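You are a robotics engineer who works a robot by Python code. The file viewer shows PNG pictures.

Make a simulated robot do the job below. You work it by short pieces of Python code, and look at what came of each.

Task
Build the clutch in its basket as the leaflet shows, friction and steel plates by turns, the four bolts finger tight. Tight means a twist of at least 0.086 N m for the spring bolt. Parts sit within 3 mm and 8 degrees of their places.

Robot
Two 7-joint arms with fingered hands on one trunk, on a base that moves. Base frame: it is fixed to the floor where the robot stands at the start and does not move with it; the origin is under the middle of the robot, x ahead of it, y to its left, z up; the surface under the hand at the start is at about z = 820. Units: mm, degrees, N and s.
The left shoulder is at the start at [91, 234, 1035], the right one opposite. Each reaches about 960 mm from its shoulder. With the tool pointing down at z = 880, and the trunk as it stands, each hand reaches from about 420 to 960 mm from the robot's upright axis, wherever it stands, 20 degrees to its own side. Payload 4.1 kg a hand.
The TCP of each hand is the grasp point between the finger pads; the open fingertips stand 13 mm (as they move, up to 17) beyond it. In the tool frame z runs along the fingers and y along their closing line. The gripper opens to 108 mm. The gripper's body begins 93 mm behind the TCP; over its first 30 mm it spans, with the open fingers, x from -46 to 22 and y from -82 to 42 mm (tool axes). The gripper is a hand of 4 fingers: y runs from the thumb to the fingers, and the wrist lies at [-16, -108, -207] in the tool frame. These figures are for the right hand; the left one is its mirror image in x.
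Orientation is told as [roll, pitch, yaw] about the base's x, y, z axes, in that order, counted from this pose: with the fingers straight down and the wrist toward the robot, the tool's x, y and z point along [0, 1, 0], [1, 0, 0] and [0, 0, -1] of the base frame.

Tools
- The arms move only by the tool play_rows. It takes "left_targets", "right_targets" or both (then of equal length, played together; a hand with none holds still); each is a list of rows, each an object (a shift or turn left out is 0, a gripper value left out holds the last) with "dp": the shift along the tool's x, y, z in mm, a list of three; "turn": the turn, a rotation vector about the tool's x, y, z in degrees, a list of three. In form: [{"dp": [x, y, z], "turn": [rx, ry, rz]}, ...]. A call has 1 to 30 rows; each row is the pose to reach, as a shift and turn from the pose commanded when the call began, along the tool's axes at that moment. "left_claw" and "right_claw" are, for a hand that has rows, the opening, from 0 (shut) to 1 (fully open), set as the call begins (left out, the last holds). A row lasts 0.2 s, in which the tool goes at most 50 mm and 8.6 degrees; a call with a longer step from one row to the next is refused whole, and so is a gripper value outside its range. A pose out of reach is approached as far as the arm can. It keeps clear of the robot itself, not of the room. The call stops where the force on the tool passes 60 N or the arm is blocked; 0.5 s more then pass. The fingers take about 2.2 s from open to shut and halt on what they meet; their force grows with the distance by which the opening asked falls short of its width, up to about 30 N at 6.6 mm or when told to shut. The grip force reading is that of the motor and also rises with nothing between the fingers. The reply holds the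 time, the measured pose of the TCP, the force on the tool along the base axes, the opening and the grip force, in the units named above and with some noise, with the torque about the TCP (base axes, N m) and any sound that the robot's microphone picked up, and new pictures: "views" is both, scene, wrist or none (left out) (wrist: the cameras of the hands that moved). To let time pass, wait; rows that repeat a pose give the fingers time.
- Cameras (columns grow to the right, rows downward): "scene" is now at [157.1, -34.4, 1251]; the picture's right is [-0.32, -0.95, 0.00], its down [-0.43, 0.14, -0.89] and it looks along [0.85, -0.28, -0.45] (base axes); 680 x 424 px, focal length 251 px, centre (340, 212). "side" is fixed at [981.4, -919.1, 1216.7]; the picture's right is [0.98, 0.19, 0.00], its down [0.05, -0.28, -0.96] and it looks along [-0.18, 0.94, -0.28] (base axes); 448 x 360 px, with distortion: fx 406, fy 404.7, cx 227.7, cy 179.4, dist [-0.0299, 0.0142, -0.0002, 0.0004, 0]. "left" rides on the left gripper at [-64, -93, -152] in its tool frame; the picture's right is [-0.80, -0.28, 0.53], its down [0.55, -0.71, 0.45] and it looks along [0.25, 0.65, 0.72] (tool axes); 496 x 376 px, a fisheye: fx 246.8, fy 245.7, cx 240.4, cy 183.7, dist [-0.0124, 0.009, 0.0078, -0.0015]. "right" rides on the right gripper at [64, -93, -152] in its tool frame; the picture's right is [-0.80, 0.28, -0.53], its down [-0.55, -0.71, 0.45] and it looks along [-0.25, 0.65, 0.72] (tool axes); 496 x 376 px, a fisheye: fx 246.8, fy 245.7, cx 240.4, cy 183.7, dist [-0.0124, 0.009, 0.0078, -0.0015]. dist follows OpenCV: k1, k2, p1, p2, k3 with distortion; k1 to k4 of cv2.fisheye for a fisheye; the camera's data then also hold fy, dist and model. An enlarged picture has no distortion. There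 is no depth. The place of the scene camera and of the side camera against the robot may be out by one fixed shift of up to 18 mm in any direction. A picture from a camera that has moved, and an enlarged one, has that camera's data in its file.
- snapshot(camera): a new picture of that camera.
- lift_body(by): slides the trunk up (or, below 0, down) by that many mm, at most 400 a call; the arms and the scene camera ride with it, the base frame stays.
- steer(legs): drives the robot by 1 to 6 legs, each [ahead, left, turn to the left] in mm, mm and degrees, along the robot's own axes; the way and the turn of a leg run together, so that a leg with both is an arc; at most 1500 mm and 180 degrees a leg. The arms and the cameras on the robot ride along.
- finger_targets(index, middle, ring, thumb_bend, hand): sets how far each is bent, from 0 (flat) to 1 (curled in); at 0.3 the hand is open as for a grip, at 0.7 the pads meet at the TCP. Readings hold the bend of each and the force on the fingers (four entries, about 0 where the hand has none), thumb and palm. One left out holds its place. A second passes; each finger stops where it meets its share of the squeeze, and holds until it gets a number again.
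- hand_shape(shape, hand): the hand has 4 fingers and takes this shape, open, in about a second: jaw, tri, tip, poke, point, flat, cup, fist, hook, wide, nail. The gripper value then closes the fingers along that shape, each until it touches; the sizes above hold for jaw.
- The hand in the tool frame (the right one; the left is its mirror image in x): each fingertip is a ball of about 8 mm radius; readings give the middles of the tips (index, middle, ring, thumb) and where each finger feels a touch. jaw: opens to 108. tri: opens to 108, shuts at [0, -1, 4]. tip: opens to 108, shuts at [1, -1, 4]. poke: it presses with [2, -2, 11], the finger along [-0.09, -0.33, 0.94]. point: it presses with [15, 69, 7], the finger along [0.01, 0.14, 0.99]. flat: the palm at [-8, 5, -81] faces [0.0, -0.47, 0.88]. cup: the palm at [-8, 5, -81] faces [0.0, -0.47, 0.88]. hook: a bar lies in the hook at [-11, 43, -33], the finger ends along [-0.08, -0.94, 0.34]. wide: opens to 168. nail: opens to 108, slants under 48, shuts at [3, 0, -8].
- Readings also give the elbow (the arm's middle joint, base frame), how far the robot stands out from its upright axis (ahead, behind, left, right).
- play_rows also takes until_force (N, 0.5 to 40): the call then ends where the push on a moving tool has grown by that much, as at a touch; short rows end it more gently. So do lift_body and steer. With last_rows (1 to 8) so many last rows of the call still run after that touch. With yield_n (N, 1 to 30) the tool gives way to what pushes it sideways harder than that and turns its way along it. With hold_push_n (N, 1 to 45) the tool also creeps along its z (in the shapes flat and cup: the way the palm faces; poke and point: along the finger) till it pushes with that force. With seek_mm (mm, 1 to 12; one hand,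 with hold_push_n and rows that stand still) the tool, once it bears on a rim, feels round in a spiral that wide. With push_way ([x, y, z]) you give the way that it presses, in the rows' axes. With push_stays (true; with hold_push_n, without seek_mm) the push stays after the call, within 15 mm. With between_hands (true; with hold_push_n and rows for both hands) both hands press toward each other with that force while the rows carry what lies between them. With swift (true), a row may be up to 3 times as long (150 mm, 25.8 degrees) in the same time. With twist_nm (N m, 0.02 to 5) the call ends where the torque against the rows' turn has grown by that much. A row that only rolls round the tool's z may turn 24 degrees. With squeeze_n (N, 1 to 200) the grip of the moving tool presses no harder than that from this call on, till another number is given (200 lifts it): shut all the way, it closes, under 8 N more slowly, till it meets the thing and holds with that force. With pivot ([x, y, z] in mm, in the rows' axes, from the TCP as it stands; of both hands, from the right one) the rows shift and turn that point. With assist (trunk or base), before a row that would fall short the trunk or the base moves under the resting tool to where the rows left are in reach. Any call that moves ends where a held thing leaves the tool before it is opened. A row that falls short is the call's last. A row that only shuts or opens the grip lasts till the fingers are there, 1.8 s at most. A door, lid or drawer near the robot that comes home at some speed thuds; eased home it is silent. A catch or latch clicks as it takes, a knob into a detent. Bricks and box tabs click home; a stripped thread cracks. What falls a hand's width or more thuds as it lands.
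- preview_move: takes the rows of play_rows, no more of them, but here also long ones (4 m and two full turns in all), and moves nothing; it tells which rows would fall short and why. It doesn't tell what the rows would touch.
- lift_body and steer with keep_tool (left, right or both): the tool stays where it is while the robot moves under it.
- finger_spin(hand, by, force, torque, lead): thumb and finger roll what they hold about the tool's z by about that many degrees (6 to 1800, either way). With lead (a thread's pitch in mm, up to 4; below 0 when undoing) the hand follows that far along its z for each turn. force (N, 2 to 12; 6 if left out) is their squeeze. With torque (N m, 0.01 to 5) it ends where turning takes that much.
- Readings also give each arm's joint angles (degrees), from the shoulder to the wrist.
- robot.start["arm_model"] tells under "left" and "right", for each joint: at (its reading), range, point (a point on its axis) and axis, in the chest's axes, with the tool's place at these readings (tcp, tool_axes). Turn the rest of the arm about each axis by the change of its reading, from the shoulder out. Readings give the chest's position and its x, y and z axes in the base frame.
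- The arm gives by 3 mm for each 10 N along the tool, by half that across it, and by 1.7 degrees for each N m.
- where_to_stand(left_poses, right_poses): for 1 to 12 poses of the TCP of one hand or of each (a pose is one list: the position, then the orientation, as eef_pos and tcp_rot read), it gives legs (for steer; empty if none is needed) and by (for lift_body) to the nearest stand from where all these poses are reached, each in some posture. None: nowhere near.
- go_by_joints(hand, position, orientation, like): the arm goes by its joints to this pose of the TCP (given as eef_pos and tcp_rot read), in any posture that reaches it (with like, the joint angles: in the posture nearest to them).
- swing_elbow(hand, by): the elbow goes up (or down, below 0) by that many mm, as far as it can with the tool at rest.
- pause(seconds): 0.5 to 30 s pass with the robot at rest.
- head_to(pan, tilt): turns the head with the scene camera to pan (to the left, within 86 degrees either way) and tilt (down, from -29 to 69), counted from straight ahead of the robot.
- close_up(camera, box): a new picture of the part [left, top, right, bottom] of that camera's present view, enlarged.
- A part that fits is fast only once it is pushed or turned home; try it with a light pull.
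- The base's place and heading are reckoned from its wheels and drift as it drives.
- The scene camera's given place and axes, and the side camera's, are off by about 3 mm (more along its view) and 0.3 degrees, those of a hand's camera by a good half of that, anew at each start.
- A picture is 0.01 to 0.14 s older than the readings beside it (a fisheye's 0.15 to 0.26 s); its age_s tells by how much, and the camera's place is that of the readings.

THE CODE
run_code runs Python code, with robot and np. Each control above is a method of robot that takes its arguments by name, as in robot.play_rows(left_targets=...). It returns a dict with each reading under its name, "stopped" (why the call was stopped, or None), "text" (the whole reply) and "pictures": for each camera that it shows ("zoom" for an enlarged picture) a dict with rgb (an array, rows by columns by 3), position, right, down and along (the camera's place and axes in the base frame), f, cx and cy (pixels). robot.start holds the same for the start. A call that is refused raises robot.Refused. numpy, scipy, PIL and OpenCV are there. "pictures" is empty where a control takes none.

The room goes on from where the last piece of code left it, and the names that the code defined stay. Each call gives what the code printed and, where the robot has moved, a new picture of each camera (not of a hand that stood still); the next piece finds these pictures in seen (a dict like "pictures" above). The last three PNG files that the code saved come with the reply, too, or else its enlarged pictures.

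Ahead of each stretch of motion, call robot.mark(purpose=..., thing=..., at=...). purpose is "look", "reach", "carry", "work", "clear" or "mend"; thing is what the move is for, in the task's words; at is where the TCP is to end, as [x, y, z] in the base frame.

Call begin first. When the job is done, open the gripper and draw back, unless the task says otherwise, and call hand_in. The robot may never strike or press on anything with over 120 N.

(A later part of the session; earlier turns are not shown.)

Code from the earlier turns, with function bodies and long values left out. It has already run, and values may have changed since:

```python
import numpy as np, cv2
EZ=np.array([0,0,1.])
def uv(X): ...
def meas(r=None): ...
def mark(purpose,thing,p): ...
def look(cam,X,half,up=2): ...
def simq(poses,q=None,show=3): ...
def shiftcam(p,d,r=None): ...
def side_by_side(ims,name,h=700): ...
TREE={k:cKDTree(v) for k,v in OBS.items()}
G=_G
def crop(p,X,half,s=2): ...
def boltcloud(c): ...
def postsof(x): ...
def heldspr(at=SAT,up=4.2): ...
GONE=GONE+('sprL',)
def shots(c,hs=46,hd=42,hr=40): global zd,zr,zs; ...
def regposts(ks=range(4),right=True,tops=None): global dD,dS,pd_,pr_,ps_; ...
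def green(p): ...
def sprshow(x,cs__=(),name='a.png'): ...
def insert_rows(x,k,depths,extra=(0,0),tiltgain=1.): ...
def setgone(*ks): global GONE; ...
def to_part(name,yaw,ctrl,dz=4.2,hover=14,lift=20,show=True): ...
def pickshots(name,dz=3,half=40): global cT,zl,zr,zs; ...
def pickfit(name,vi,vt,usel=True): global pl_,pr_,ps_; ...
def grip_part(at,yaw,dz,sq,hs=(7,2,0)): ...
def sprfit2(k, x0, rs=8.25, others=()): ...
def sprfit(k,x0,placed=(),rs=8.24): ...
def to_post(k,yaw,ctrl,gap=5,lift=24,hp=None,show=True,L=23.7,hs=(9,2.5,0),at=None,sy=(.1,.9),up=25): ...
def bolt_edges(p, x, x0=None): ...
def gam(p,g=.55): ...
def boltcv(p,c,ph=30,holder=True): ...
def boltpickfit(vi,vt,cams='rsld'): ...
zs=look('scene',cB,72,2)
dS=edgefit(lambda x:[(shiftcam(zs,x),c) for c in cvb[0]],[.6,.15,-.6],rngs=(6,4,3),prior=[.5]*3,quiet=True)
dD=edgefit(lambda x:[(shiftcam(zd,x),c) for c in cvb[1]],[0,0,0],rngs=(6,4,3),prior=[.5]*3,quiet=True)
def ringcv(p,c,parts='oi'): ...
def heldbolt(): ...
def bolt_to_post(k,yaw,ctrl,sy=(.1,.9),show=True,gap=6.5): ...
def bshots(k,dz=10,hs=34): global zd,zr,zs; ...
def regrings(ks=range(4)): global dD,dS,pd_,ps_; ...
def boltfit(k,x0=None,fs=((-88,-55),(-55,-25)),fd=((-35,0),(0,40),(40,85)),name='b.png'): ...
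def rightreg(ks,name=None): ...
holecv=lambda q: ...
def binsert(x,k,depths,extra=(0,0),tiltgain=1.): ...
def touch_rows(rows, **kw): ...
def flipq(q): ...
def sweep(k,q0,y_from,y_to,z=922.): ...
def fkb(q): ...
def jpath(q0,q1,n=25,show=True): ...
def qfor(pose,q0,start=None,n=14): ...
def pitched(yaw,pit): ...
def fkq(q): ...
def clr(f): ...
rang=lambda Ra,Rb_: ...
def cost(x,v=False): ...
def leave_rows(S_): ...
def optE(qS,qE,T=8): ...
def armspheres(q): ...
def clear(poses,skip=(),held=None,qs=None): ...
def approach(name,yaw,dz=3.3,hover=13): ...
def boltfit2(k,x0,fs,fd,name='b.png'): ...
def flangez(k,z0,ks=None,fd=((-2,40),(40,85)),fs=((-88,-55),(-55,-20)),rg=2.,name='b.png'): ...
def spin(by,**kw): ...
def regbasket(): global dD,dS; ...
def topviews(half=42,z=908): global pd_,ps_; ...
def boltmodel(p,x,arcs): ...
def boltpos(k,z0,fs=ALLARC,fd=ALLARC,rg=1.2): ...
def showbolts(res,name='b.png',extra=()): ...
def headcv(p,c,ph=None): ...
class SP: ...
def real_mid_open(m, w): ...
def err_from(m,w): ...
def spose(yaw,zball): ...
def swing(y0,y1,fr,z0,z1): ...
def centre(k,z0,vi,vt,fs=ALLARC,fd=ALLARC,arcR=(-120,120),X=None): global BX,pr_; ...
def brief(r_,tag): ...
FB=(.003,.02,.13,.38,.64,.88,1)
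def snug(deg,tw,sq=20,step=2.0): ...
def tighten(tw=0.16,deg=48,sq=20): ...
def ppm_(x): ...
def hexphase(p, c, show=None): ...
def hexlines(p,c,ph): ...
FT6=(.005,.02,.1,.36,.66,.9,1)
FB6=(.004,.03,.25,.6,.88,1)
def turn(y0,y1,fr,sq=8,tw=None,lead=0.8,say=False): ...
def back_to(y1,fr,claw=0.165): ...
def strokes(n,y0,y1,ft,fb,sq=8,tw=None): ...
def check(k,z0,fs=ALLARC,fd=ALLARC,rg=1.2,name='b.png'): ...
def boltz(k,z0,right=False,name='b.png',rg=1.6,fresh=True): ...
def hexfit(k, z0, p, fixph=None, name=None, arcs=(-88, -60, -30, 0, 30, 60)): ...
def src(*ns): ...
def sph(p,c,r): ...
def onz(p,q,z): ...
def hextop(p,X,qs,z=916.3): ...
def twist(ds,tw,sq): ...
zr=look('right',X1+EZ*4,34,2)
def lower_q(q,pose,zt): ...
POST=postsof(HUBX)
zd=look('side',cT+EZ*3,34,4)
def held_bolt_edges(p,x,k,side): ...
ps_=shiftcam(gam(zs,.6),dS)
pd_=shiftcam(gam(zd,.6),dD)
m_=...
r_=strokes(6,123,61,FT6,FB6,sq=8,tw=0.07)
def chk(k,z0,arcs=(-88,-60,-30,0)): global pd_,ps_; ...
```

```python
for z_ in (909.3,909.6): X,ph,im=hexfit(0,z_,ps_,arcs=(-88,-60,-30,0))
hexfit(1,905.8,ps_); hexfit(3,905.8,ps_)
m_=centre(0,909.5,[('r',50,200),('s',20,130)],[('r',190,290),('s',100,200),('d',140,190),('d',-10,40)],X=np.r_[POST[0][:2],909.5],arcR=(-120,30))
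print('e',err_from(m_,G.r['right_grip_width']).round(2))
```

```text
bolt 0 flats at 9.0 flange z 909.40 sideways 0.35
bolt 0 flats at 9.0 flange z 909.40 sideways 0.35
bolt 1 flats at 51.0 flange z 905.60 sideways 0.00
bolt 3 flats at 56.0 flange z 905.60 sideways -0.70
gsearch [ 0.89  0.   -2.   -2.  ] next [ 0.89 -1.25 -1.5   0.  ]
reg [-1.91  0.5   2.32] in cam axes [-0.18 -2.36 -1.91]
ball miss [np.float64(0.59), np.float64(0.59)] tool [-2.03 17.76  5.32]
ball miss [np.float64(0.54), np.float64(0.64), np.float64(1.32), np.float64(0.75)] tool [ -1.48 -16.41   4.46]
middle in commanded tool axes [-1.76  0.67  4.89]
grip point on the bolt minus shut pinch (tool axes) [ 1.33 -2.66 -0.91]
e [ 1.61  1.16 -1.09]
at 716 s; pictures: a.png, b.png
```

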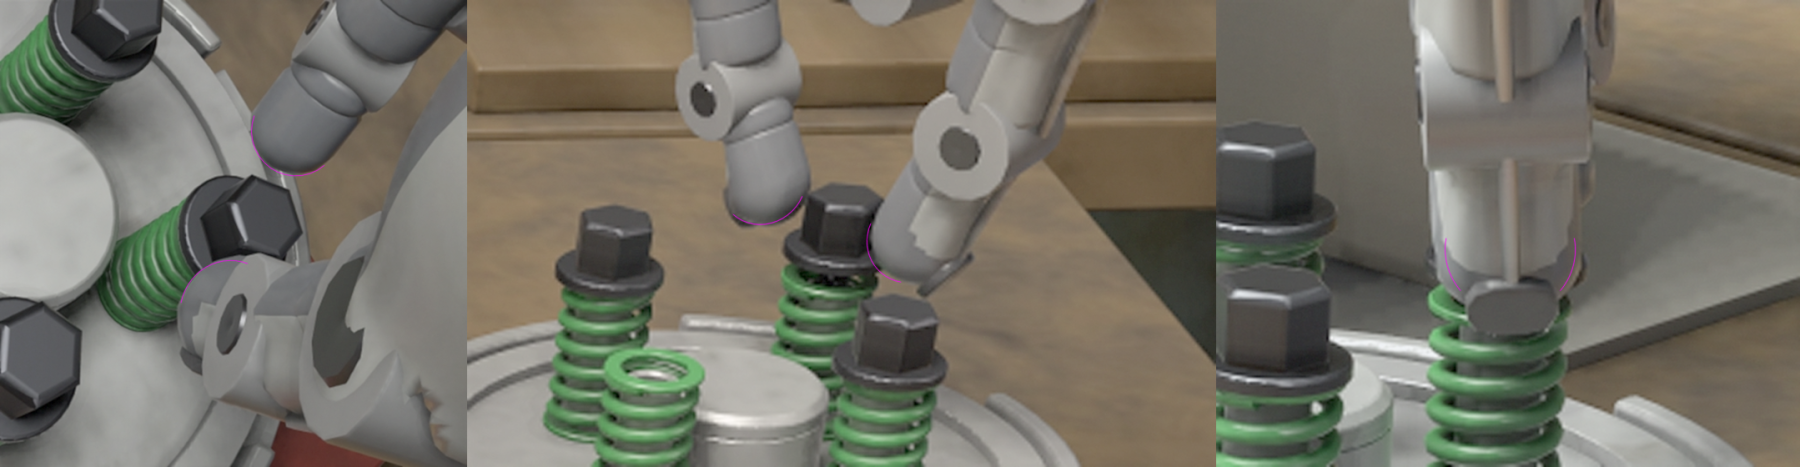

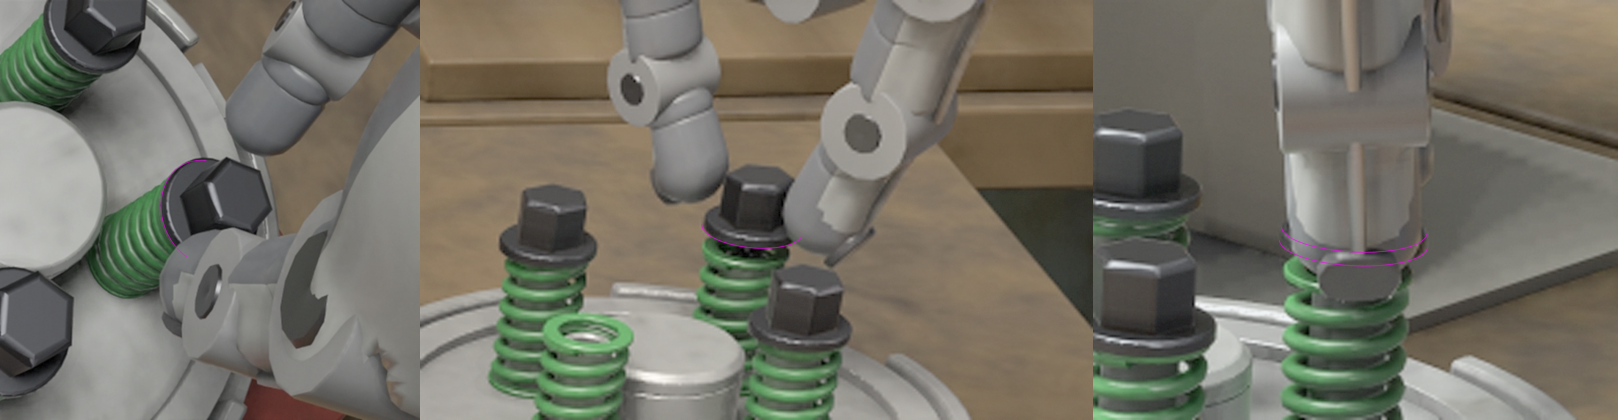

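```python
print((meas()[0]-G.cmd[0]).round(2))
SP.z=917.15; SP.e={61:(0.95,-1.0,-.1),123:(0.7,-0.3,-0.2)}
back_to.__defaults__=(0.18,)
r_=strokes(12,123,61,FT6,FB6,sq=8,tw=0.07)
X,ph=chk(0,SP.z-7.7); print('expected',SP.z-7.7,(meas()[0]-G.cmd[0]).round(2))
m_=centre(0,X[2],[('r',50,200),('s',20,130)],[('r',190,290),('s',100,200),('d',140,190),('d',-10,40)],X=np.r_[POST[0][:2],X[2]+.2],arcR=(-120,30))
print('e',err_from(m_,G.r['right_grip_width']).round(2))
```

```text
[ 1.   -0.41  0.62]
strokes 12 t 760.7 turned 1157 
 mean F [-0.3  1.8  0. ] Mz [ 0.    0.   -0.01  0.04  0.01  0.    0.04  0.03  0.02  0.03  0.03  0.02] 
 w [ 8.5 10.9 11.1  7.   9.7  9.3  8.7  9.7  8.9  7.2  8.3 10.2] touch mid [1.1 0.1 3.9] elbow z 1139.5 chest z 1000.2 reading-cmd [-0.6 -0.9  0.8] [ 0.3 -0.3  1.2]
dS [ 0.84  0.25 -0.78] dD [0.06 0.05 0.14]
bolt 0 flats at 32.0 flange z 907.40 sideways 0.28
expected 907.7966666666672 [ 0.9  -0.61  1.  ]
gsearch [ 0.93 -0.25 -0.5  -2.  ] next [ 0.91 -1.75  0.25  2.  ]
reg [-1.3  -0.57  1.61] in cam axes [-0.33 -0.94 -1.9 ]
ball miss [np.float64(0.38), np.float64(0.38)] tool [-1.29 16.31  4.36]
ball miss [np.float64(0.33), np.float64(0.69), np.float64(1.11), np.float64(1.11)] tool [ -1.47 -18.1    3.74]
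middle in commanded tool axes [-1.38 -0.9   4.05]
grip point on the bolt minus shut pinch (tool axes) [0.36 0.05 0.35]
e [ 1.06 -0.37 -0.25]
at 761 s; pictures: scene, side, c.png, a.png, b.png
```

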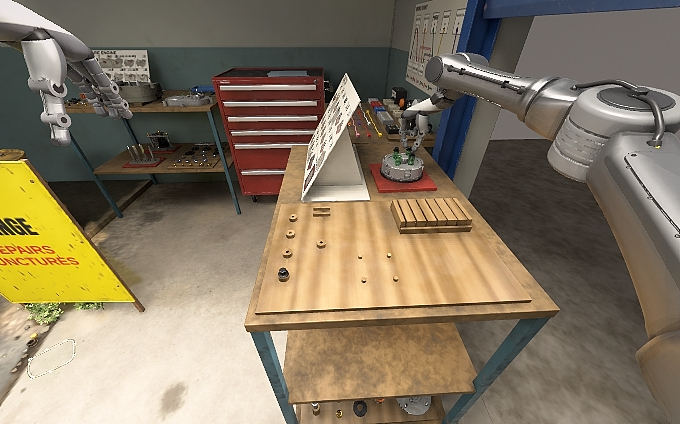

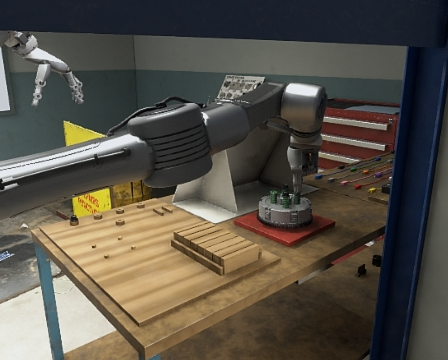

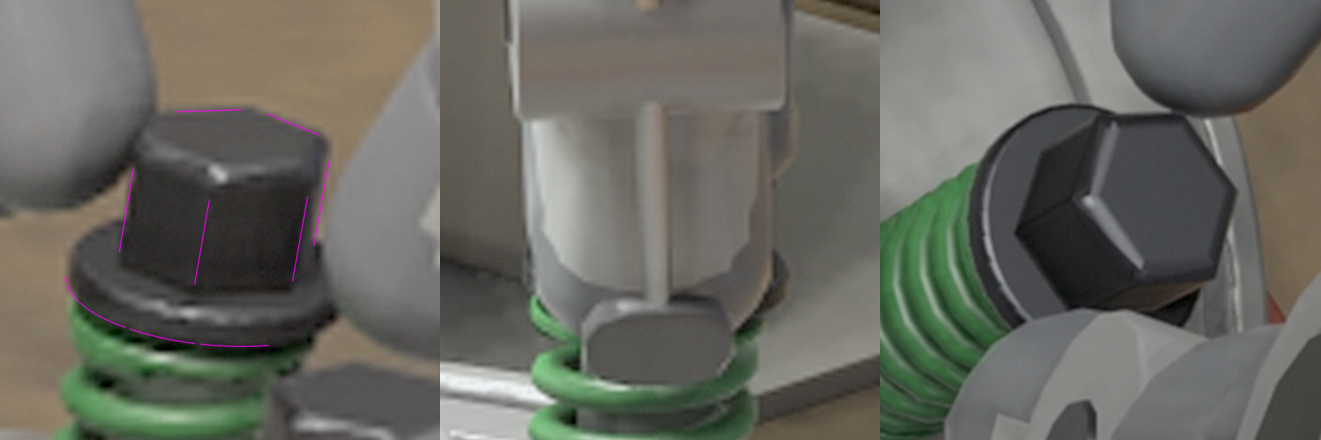

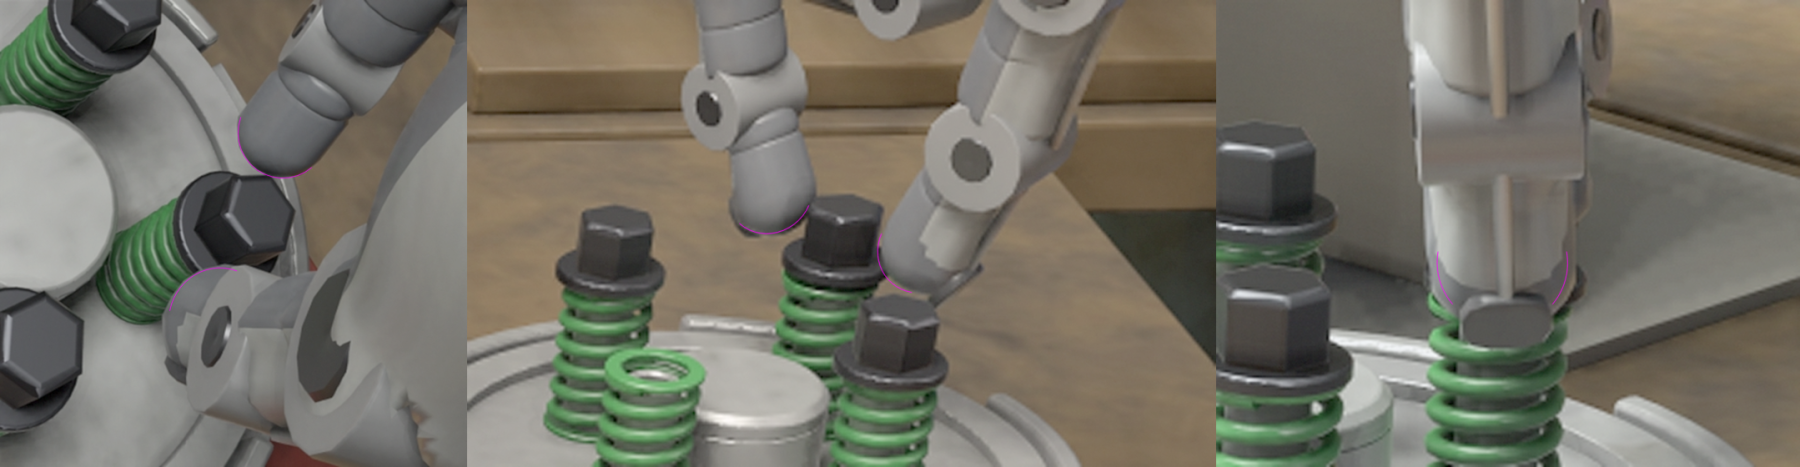

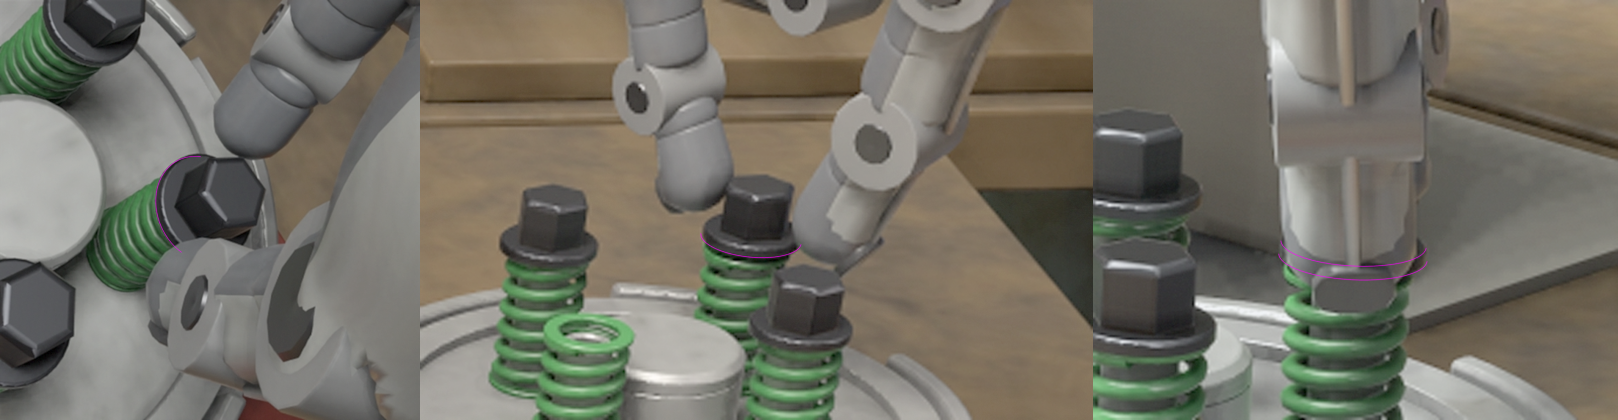

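```python
q_=np.array(G.r['right_joint angles']); print(q_,uv(G.r['right_elbow']))
ps=swing(123,61,np.linspace(0,1,8),SP.z,SP.z); o=simq(ps,show=0)
for x in o: 
    As=armspheres(x[0]); print(x[1].round(),round((TREE['door'].query(As[:,:3])[0]-As[:,3]).min(),1),round((TREE['leaflet'].query(As[:,:3])[0]-As[:,3]).min(),1))
D=np.array([uv(x) for x in TREE['door'].data[::50]]); print(D.min(0).round(),D.max(0).round())
As=armspheres(o[2][0]); d_,ix=TREE['door'].query(As[:,:3]); j=np.argmin(d_-As[:,3]); print(uv(As[j,:3]).round(),As[j,3],uv(TREE['door'].data[ix[j]]).round())
```

```text
[ 92.7  52.3 -79.6  51.  107.7 -59.1 -11.9] [ 517.53   72.28 1100.1 ]
[ 510.   77. 1097.] 98.2 131.3
[ 522.   69. 1106.] 83.6 116.2
[ 527.   65. 1115.] 73.5 102.6
[ 526.   63. 1123.] 67.3 90.8
[ 521.   63. 1130.] 65.5 79.9
[ 513.   66. 1134.] 68.0 68.5
[ 501.   70. 1137.] 74.5 55.7
[ 487.   75. 1137.] 85.3 41.6
[ 562. -600.  872.] [ 680.  700. 1500.]
[ 527.   65. 1115.] 68.0 [ 608.   60. 1231.]
at 761 s; pictures: none, as the robot has not moved
```

```python
SP.z=915.05; SP.e={61:(1.0,-1.6,-.1),123:(0.9,-0.4,-0.2)}
r_=strokes(8,123,61,FT6,FB6,sq=8,tw=0.06)
X,ph=chk(0,SP.z-7.7); print('expected',SP.z-7.7,(meas()[0]-G.cmd[0]).round(2)); hexfit(1,905.7,ps_); hexfit(3,905.7,ps_)
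```

```text
strokes 8 t 790.6 turned 1653 
 mean F [-0.2  1.7 -0.2] Mz [ 0.03  0.02  0.   -0.02  0.04  0.    0.03 -0.01] 
 w [8.8 7.9 9.5 8.  7.7 7.7 6.4 8.3] touch mid [0.9 0.  4. ] elbow z 1169.2 chest z 1000.6 reading-cmd [ 0.  -0.2  1.4] [ 0.4 -0.4  1.3]
dS [ 0.82  0.33 -0.8 ] dD [0.07 0.05 0.15]
bolt 0 flats at 11.0 flange z 906.05 sideways 0.28
expected 906.2477777777781 [ 2.   -2.51  3.75]
bolt 1 flats at 52.0 flange z 905.60 sideways 0.00
bolt 3 flats at 56.0 flange z 905.60 sideways -0.77
at 791 s; pictures: scene, side, a.png, c.png
```

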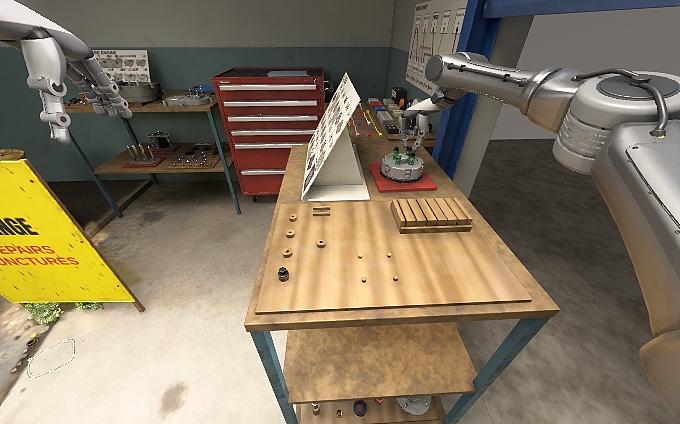

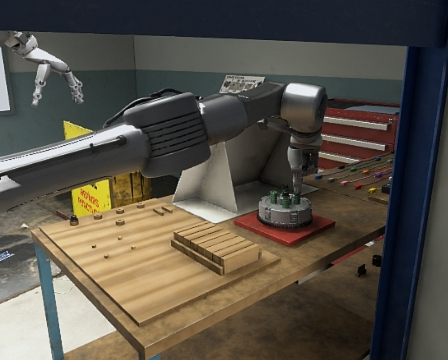

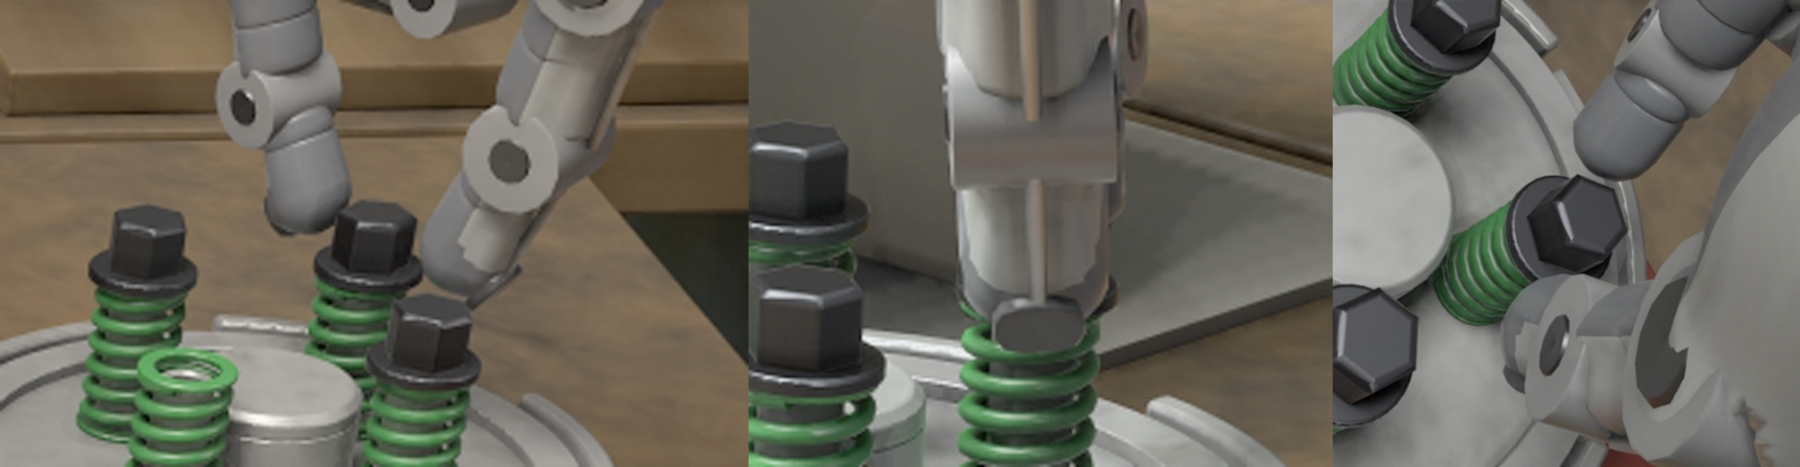

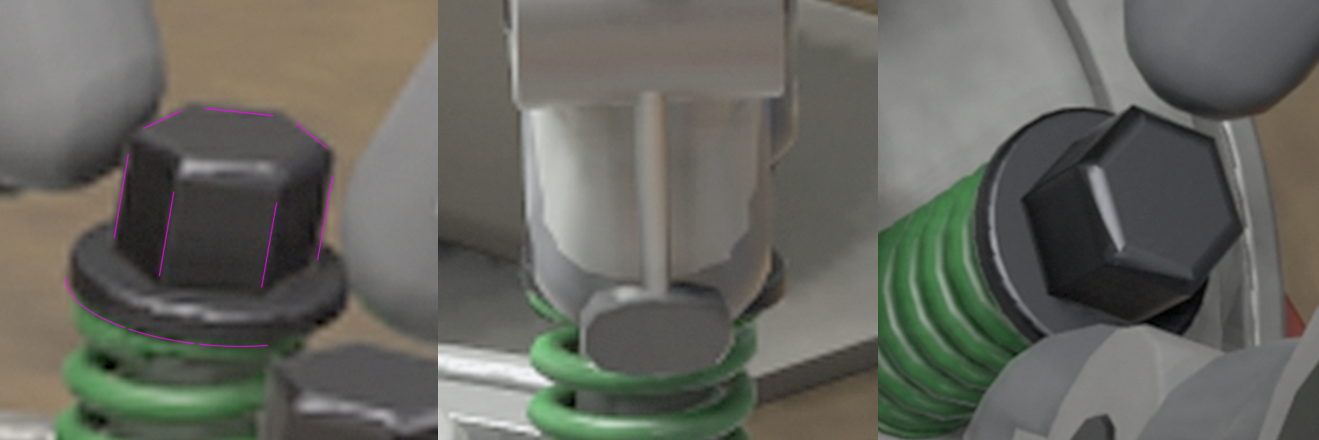

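```python
SP.z=913.7; SP.e={61:(1.0,-1.9,-.1),123:(0.9,-0.5,-0.2)}; SP.log=[]
r_=turn(123,52,(0.004,0.02,0.09,0.3,0.55,0.78,0.94,1),sq=10,tw=0.06,say=True)
if not r_['stopped']:
    r_=back_to(126,FB); brief(r_,'back')
X,ph=chk(0,905.85); print((meas()[0]-G.cmd[0]).round(2)); hexfit(1,905.7,ps_); hexfit(3,905.7,ps_)
```

```text
turn t 793.0 yaw 52 F [0.2, -0.2, -0.2] Mz 0.02 w 6.8 ff 9.5/9.8 elb z 1168 q6 -63  
back t 795.1 yaw 126 F [0.3, 0.0, 0.8] Mz 0.01 w 18.6 ff 0.1/0.0 elb z 1111 q6 -58  
dS [ 0.78  0.27 -0.72] dD [0.06 0.05 0.15]
bolt 0 flats at 2.0 flange z 905.95 sideways 0.35
[ 2.17 -2.14  1.86]
bolt 1 flats at 52.0 flange z 905.60 sideways -0.07
bolt 3 flats at 56.0 flange z 905.60 sideways -0.70
at 795 s; pictures: scene, right, side, a.png, c.png
```

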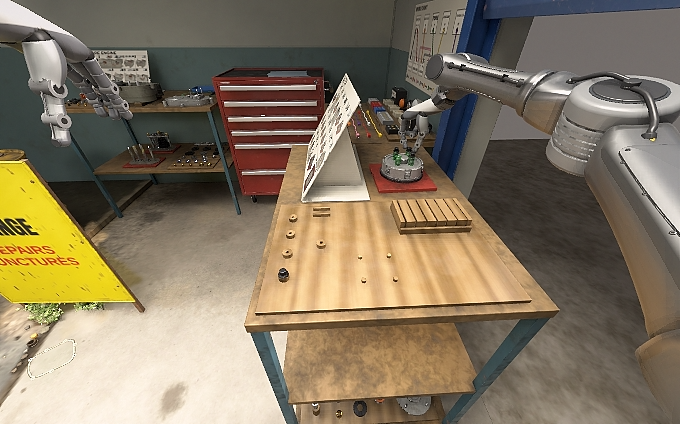

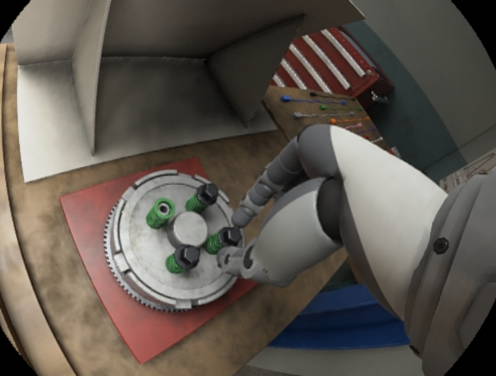

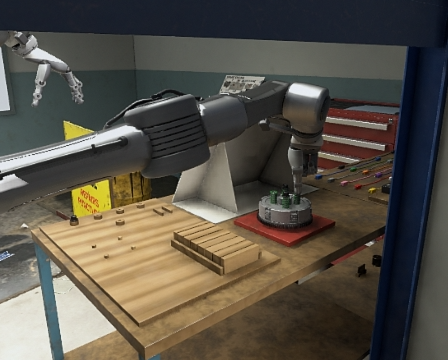

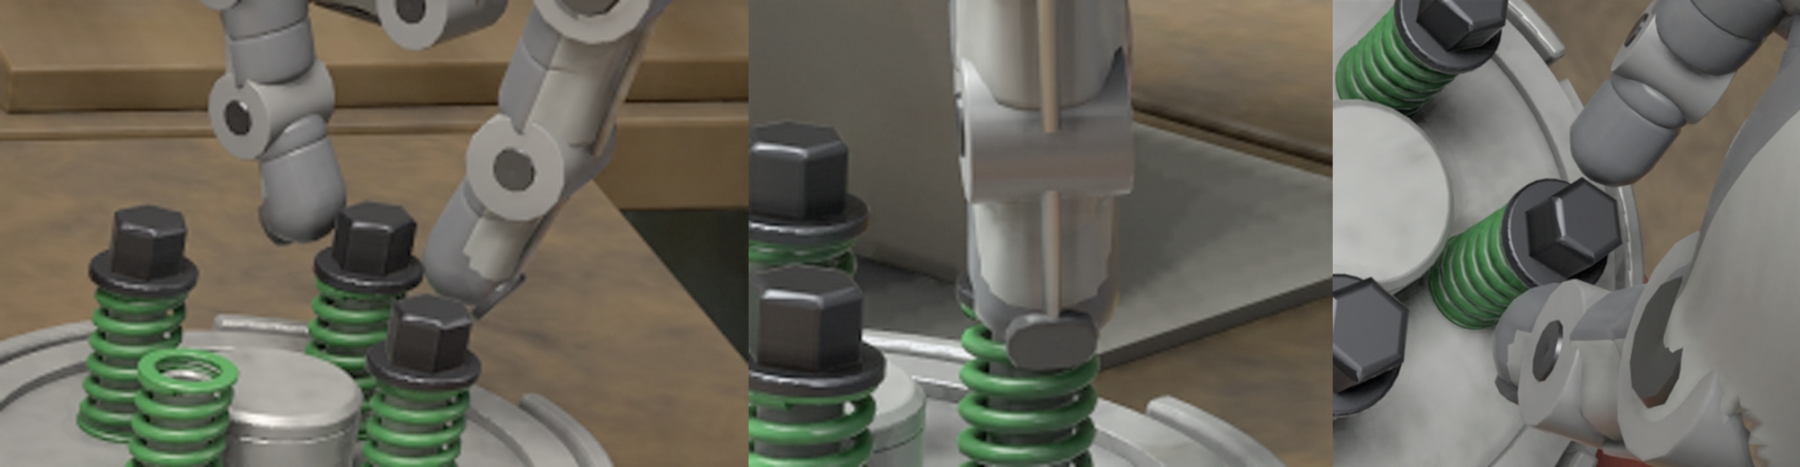

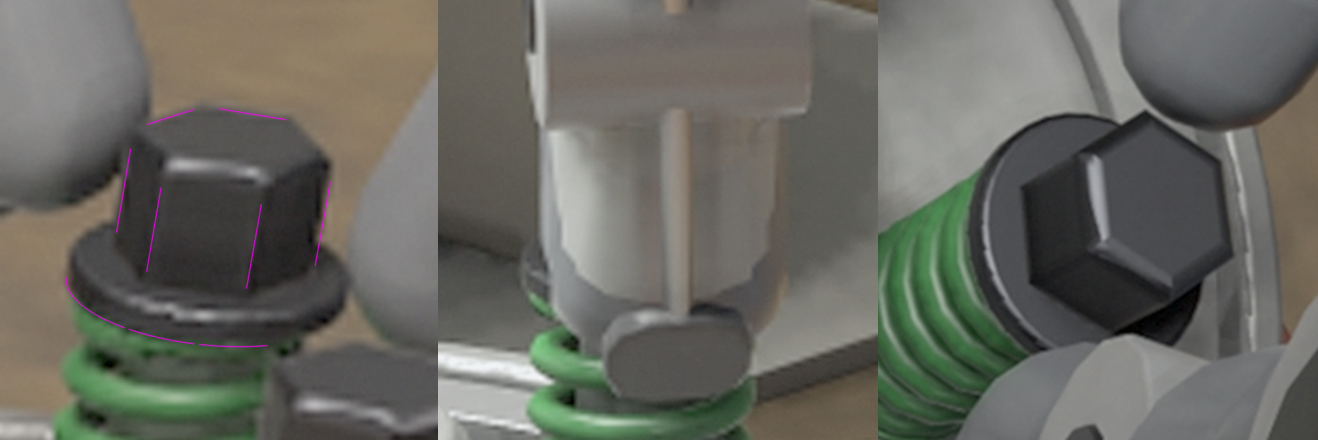

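```python
def one(k,y1,yb,z0,sq=12,tw=0.06,ft=(0.005,0.02,0.1,0.3,0.52,0.74,0.92,1)):
    r_=turn(SP.y,y1,ft,sq=sq,tw=tw,lead=1.0,say=True)
    F_=np.linalg.norm(r_['right_contact_force'])
    if not r_['stopped'] and F_<4 and r_['right_moment'][2]<0.075:
        r_=back_to(yb,FB6 if yb-y1<66 else FB); brief(r_,'back')
    X,ph=chk(k,z0); print((meas()[0]-G.cmd[0]).round(2)); return r_,X,ph
r_,X,ph=one(0,64,127,905.8)
```

```text
turn t 797.2 yaw 64 F [-0.7, -0.6, 0.0] Mz 0.01 w 7.8 ff 10.4/11.0 elb z 1178 q6 -56  
back t 798.9 yaw 127 F [-0.4, -0.5, 0.0] Mz -0.01 w 18.4 ff 0.0/0.1 elb z 1108 q6 -59  
dS [ 0.72  0.38 -0.83] dD [0.06 0.05 0.15]
bolt 0 flats at 9.0 flange z 905.90 sideways 0.14
[ 2.49 -2.45  1.93]
at 799 s; pictures: scene, side, a.png, c.png
```

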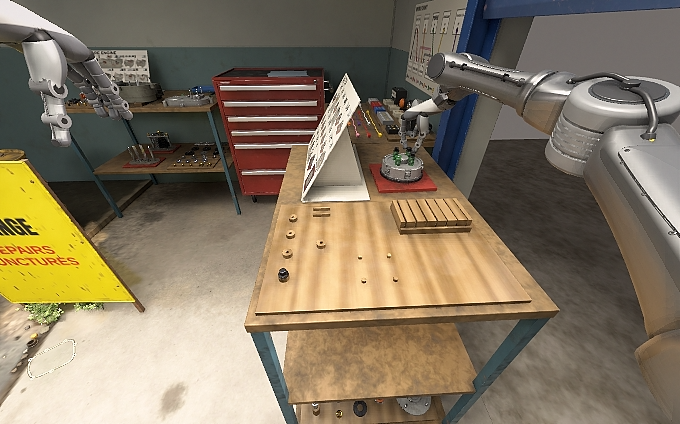

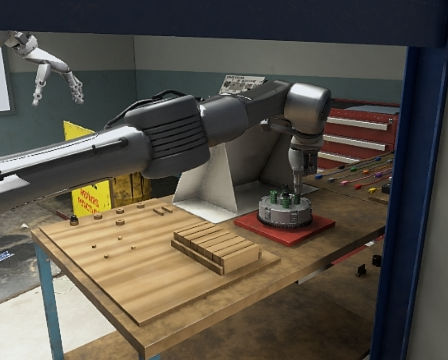

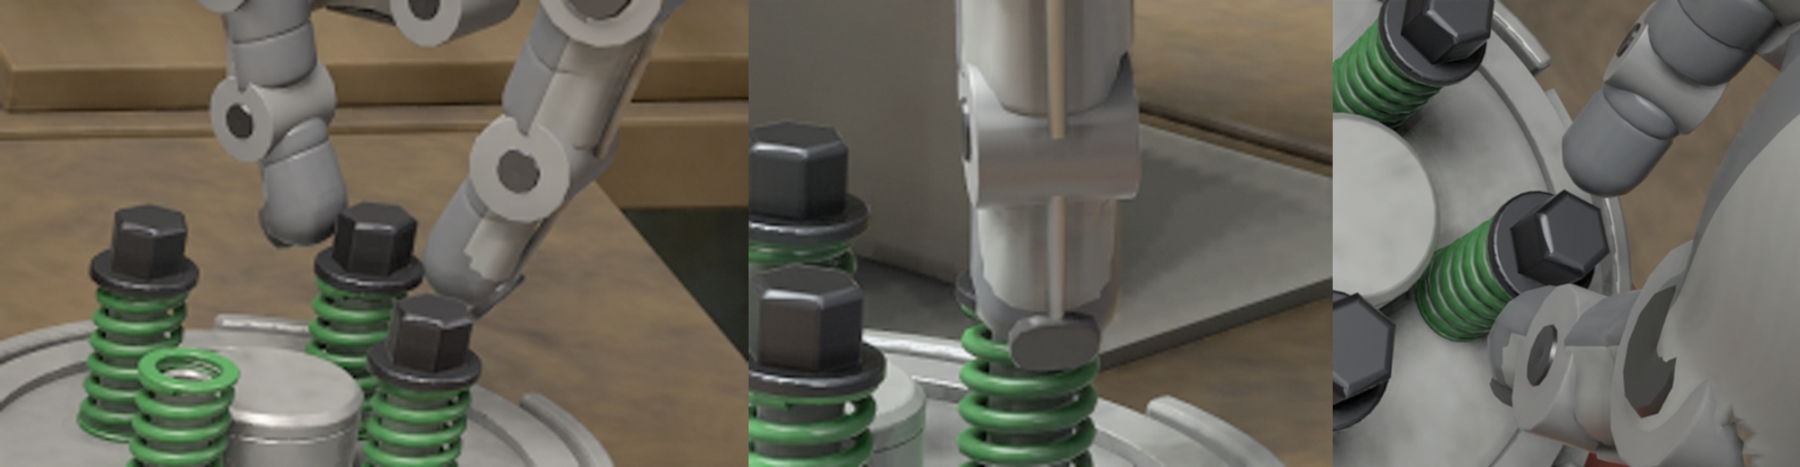

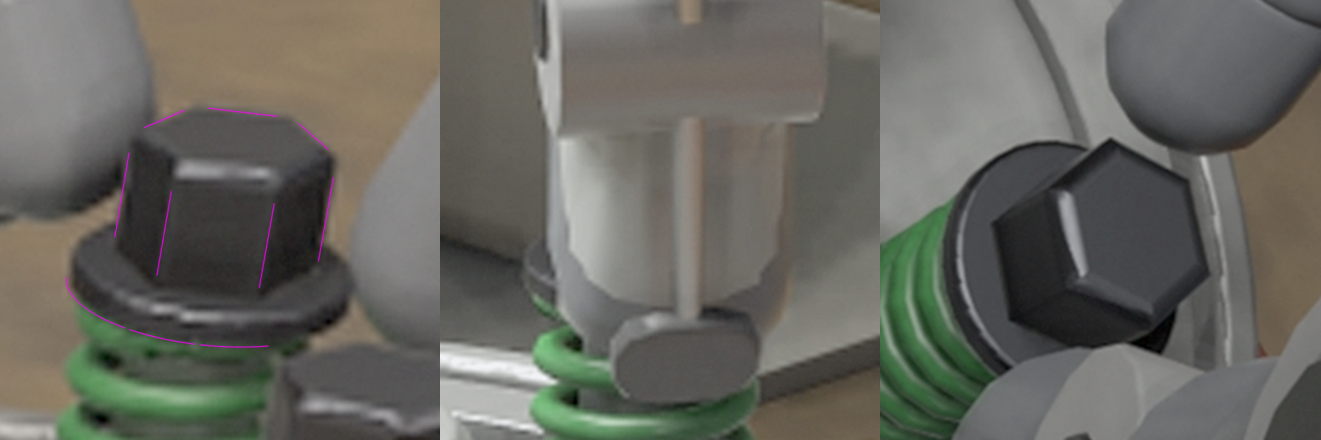

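```python
r_,X,ph=one(0,58,127,905.7); hexfit(1,905.7,ps_); hexfit(3,905.7,ps_)
```

```text
turn t 801.0 yaw 58 F [-2.3, 0.1, -0.7] Mz 0.02 w 7.5 ff 10.3/11.9 elb z 1176 q6 -58  
back t 803.5 yaw 127 F [0.0, 0.6, 0.3] Mz 0.01 w 18.8 ff 0.0/0.0 elb z 1111 q6 -58  
dS [ 1.09  0.53 -0.67] dD [0.07 0.05 0.15]
bolt 0 flats at 4.0 flange z 906.00 sideways 0.14
[-1.31  0.45  2.32]
bolt 1 flats at 52.0 flange z 905.80 sideways -0.14
bolt 3 flats at 55.0 flange z 906.00 sideways -0.77
at 804 s; pictures: scene, side, a.png, c.png
```

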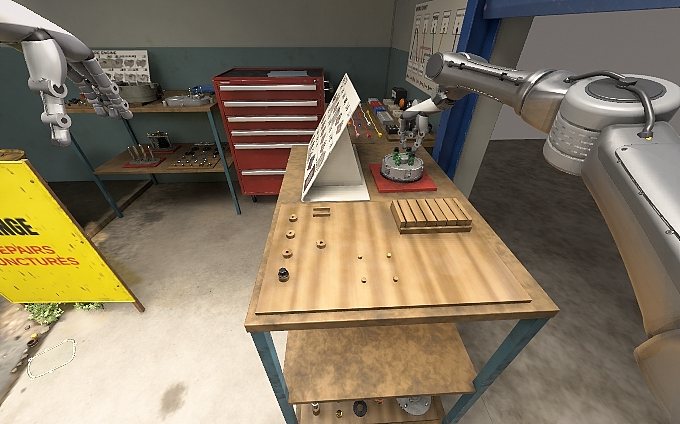

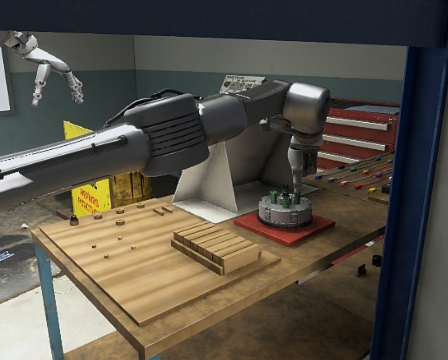

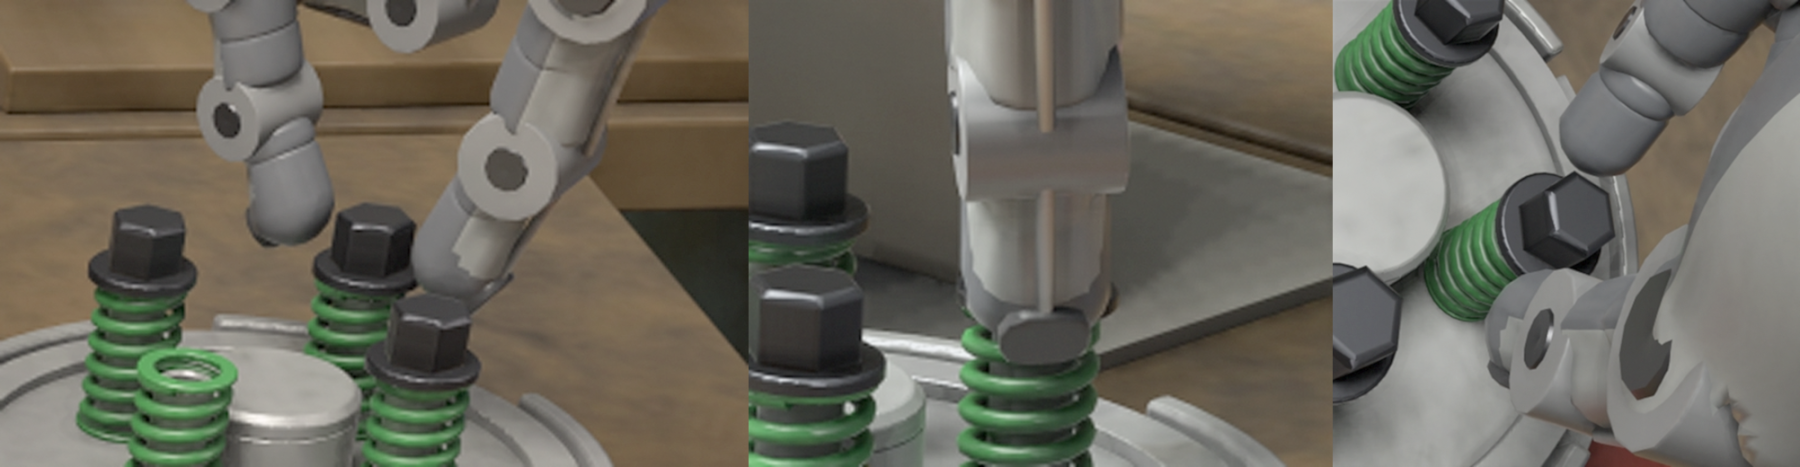

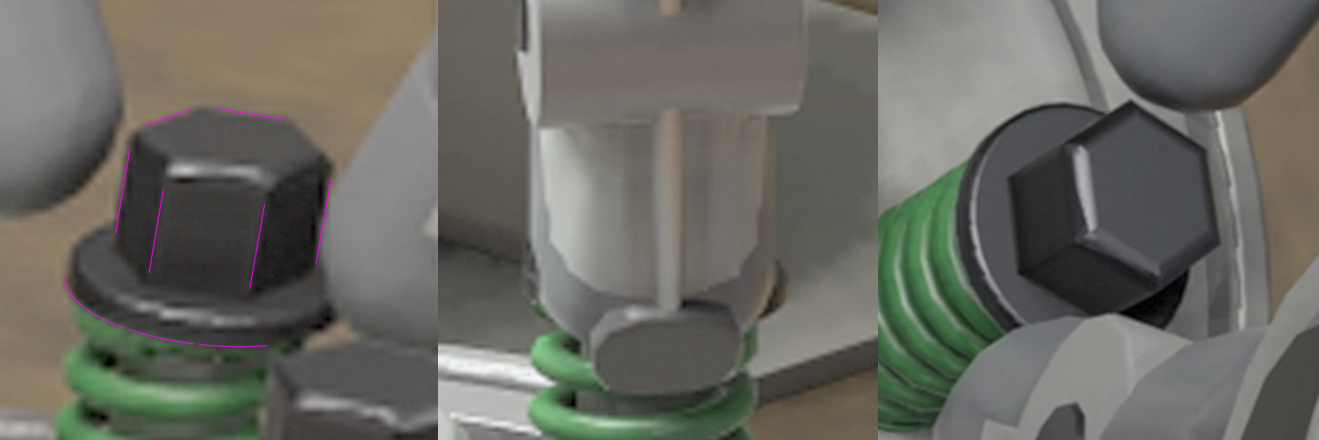

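```python
SP.e={61:(1.5,-1.9,-.1),123:(0.9,-0.5,-0.2)}
r_=twist(np.r_[.1,.3,.8,np.arange(4,64,5.4),66],0.06,24); SP.z-=.1
X,ph=chk(0,905.7)
```

```text
twist t 807.2 yaw 61 F [1.1, 2.2, -0.3] Mz 0.01 w 5.9 ff 26.0/22.3 elb z 1179 q6 -56  
turned 66.0 M [0.03, -0.07, 0.01] F tool [1.6 1.9 0.3] off tool [ 0.4 -1.2 -1.9] [[0.9, 5.8, 5.2], None, None, [0.7, -6.0, 2.3]]
dS [ 0.85  0.11 -0.73] dD [0.07 0.03 0.09]
bolt 0 flats at 37.0 flange z 905.10 sideways 0.91
at 807 s; pictures: scene, right, side, a.png, c.png
```

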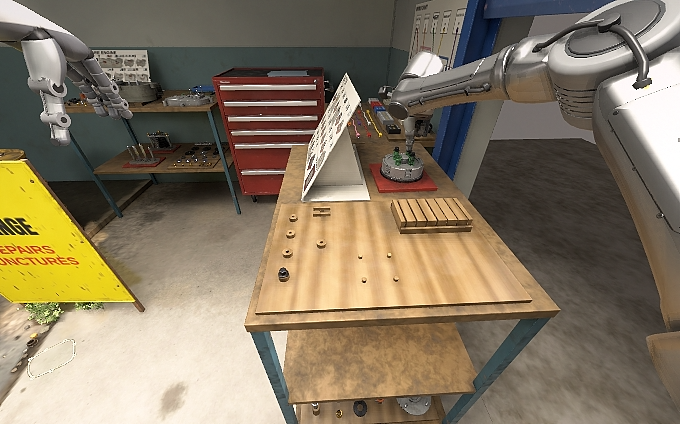

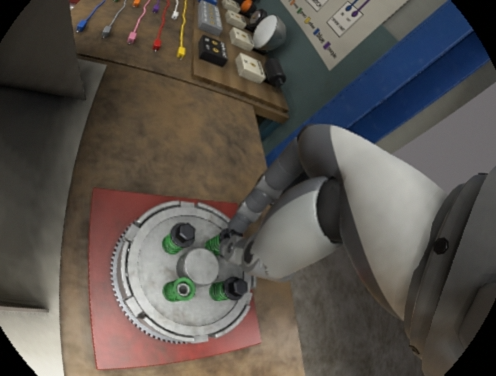

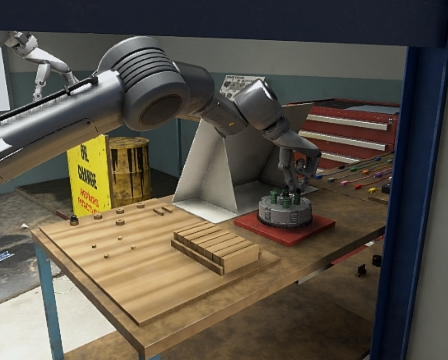

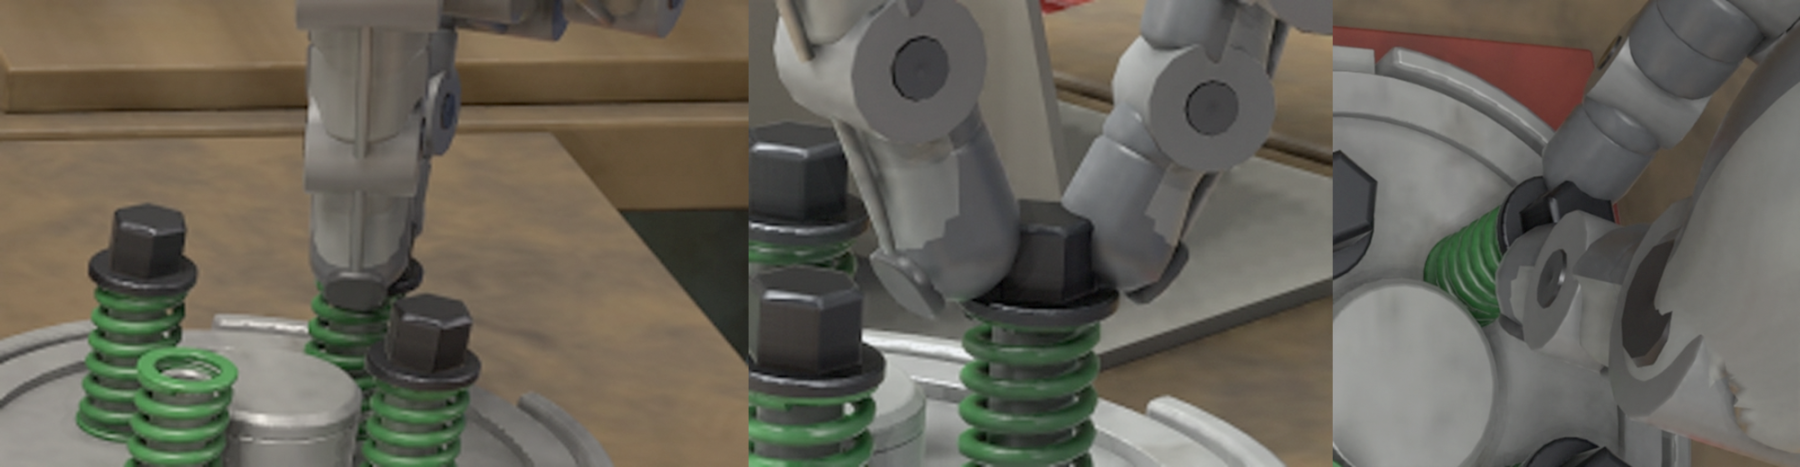

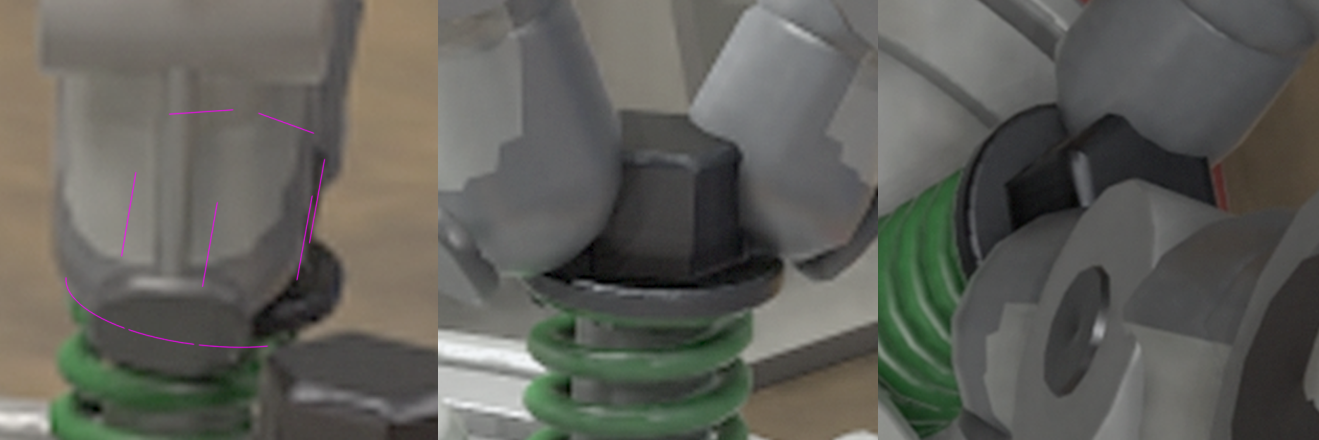

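```python
X0_,ph0,im0=hexfit(0,905.8,pd_,arcs=(-60,-30,0,30,60)); X1_,_,im1=hexfit(1,905.8,pd_,arcs=(0,30,60)); X3_,_,im3=hexfit(3,905.8,pd_,arcs=(0,30,60))
z_=[shiftcam(gam(look('side',POST[k]+EZ*3,12,3),.6),dD) for k in (0,1,3)]
side_by_side([crop(p,np.r_[POST[k][:2],906],12,1)['rgb'] for p,k in zip(z_,(0,1,3))],'c.png',600)
```

```text
bolt 0 flats at 14.0 flange z 905.30 sideways -0.91
bolt 1 flats at 56.0 flange z 905.70 sideways 0.21
bolt 3 flats at 54.0 flange z 905.80 sideways -0.49
at 807 s; pictures: c.png
```

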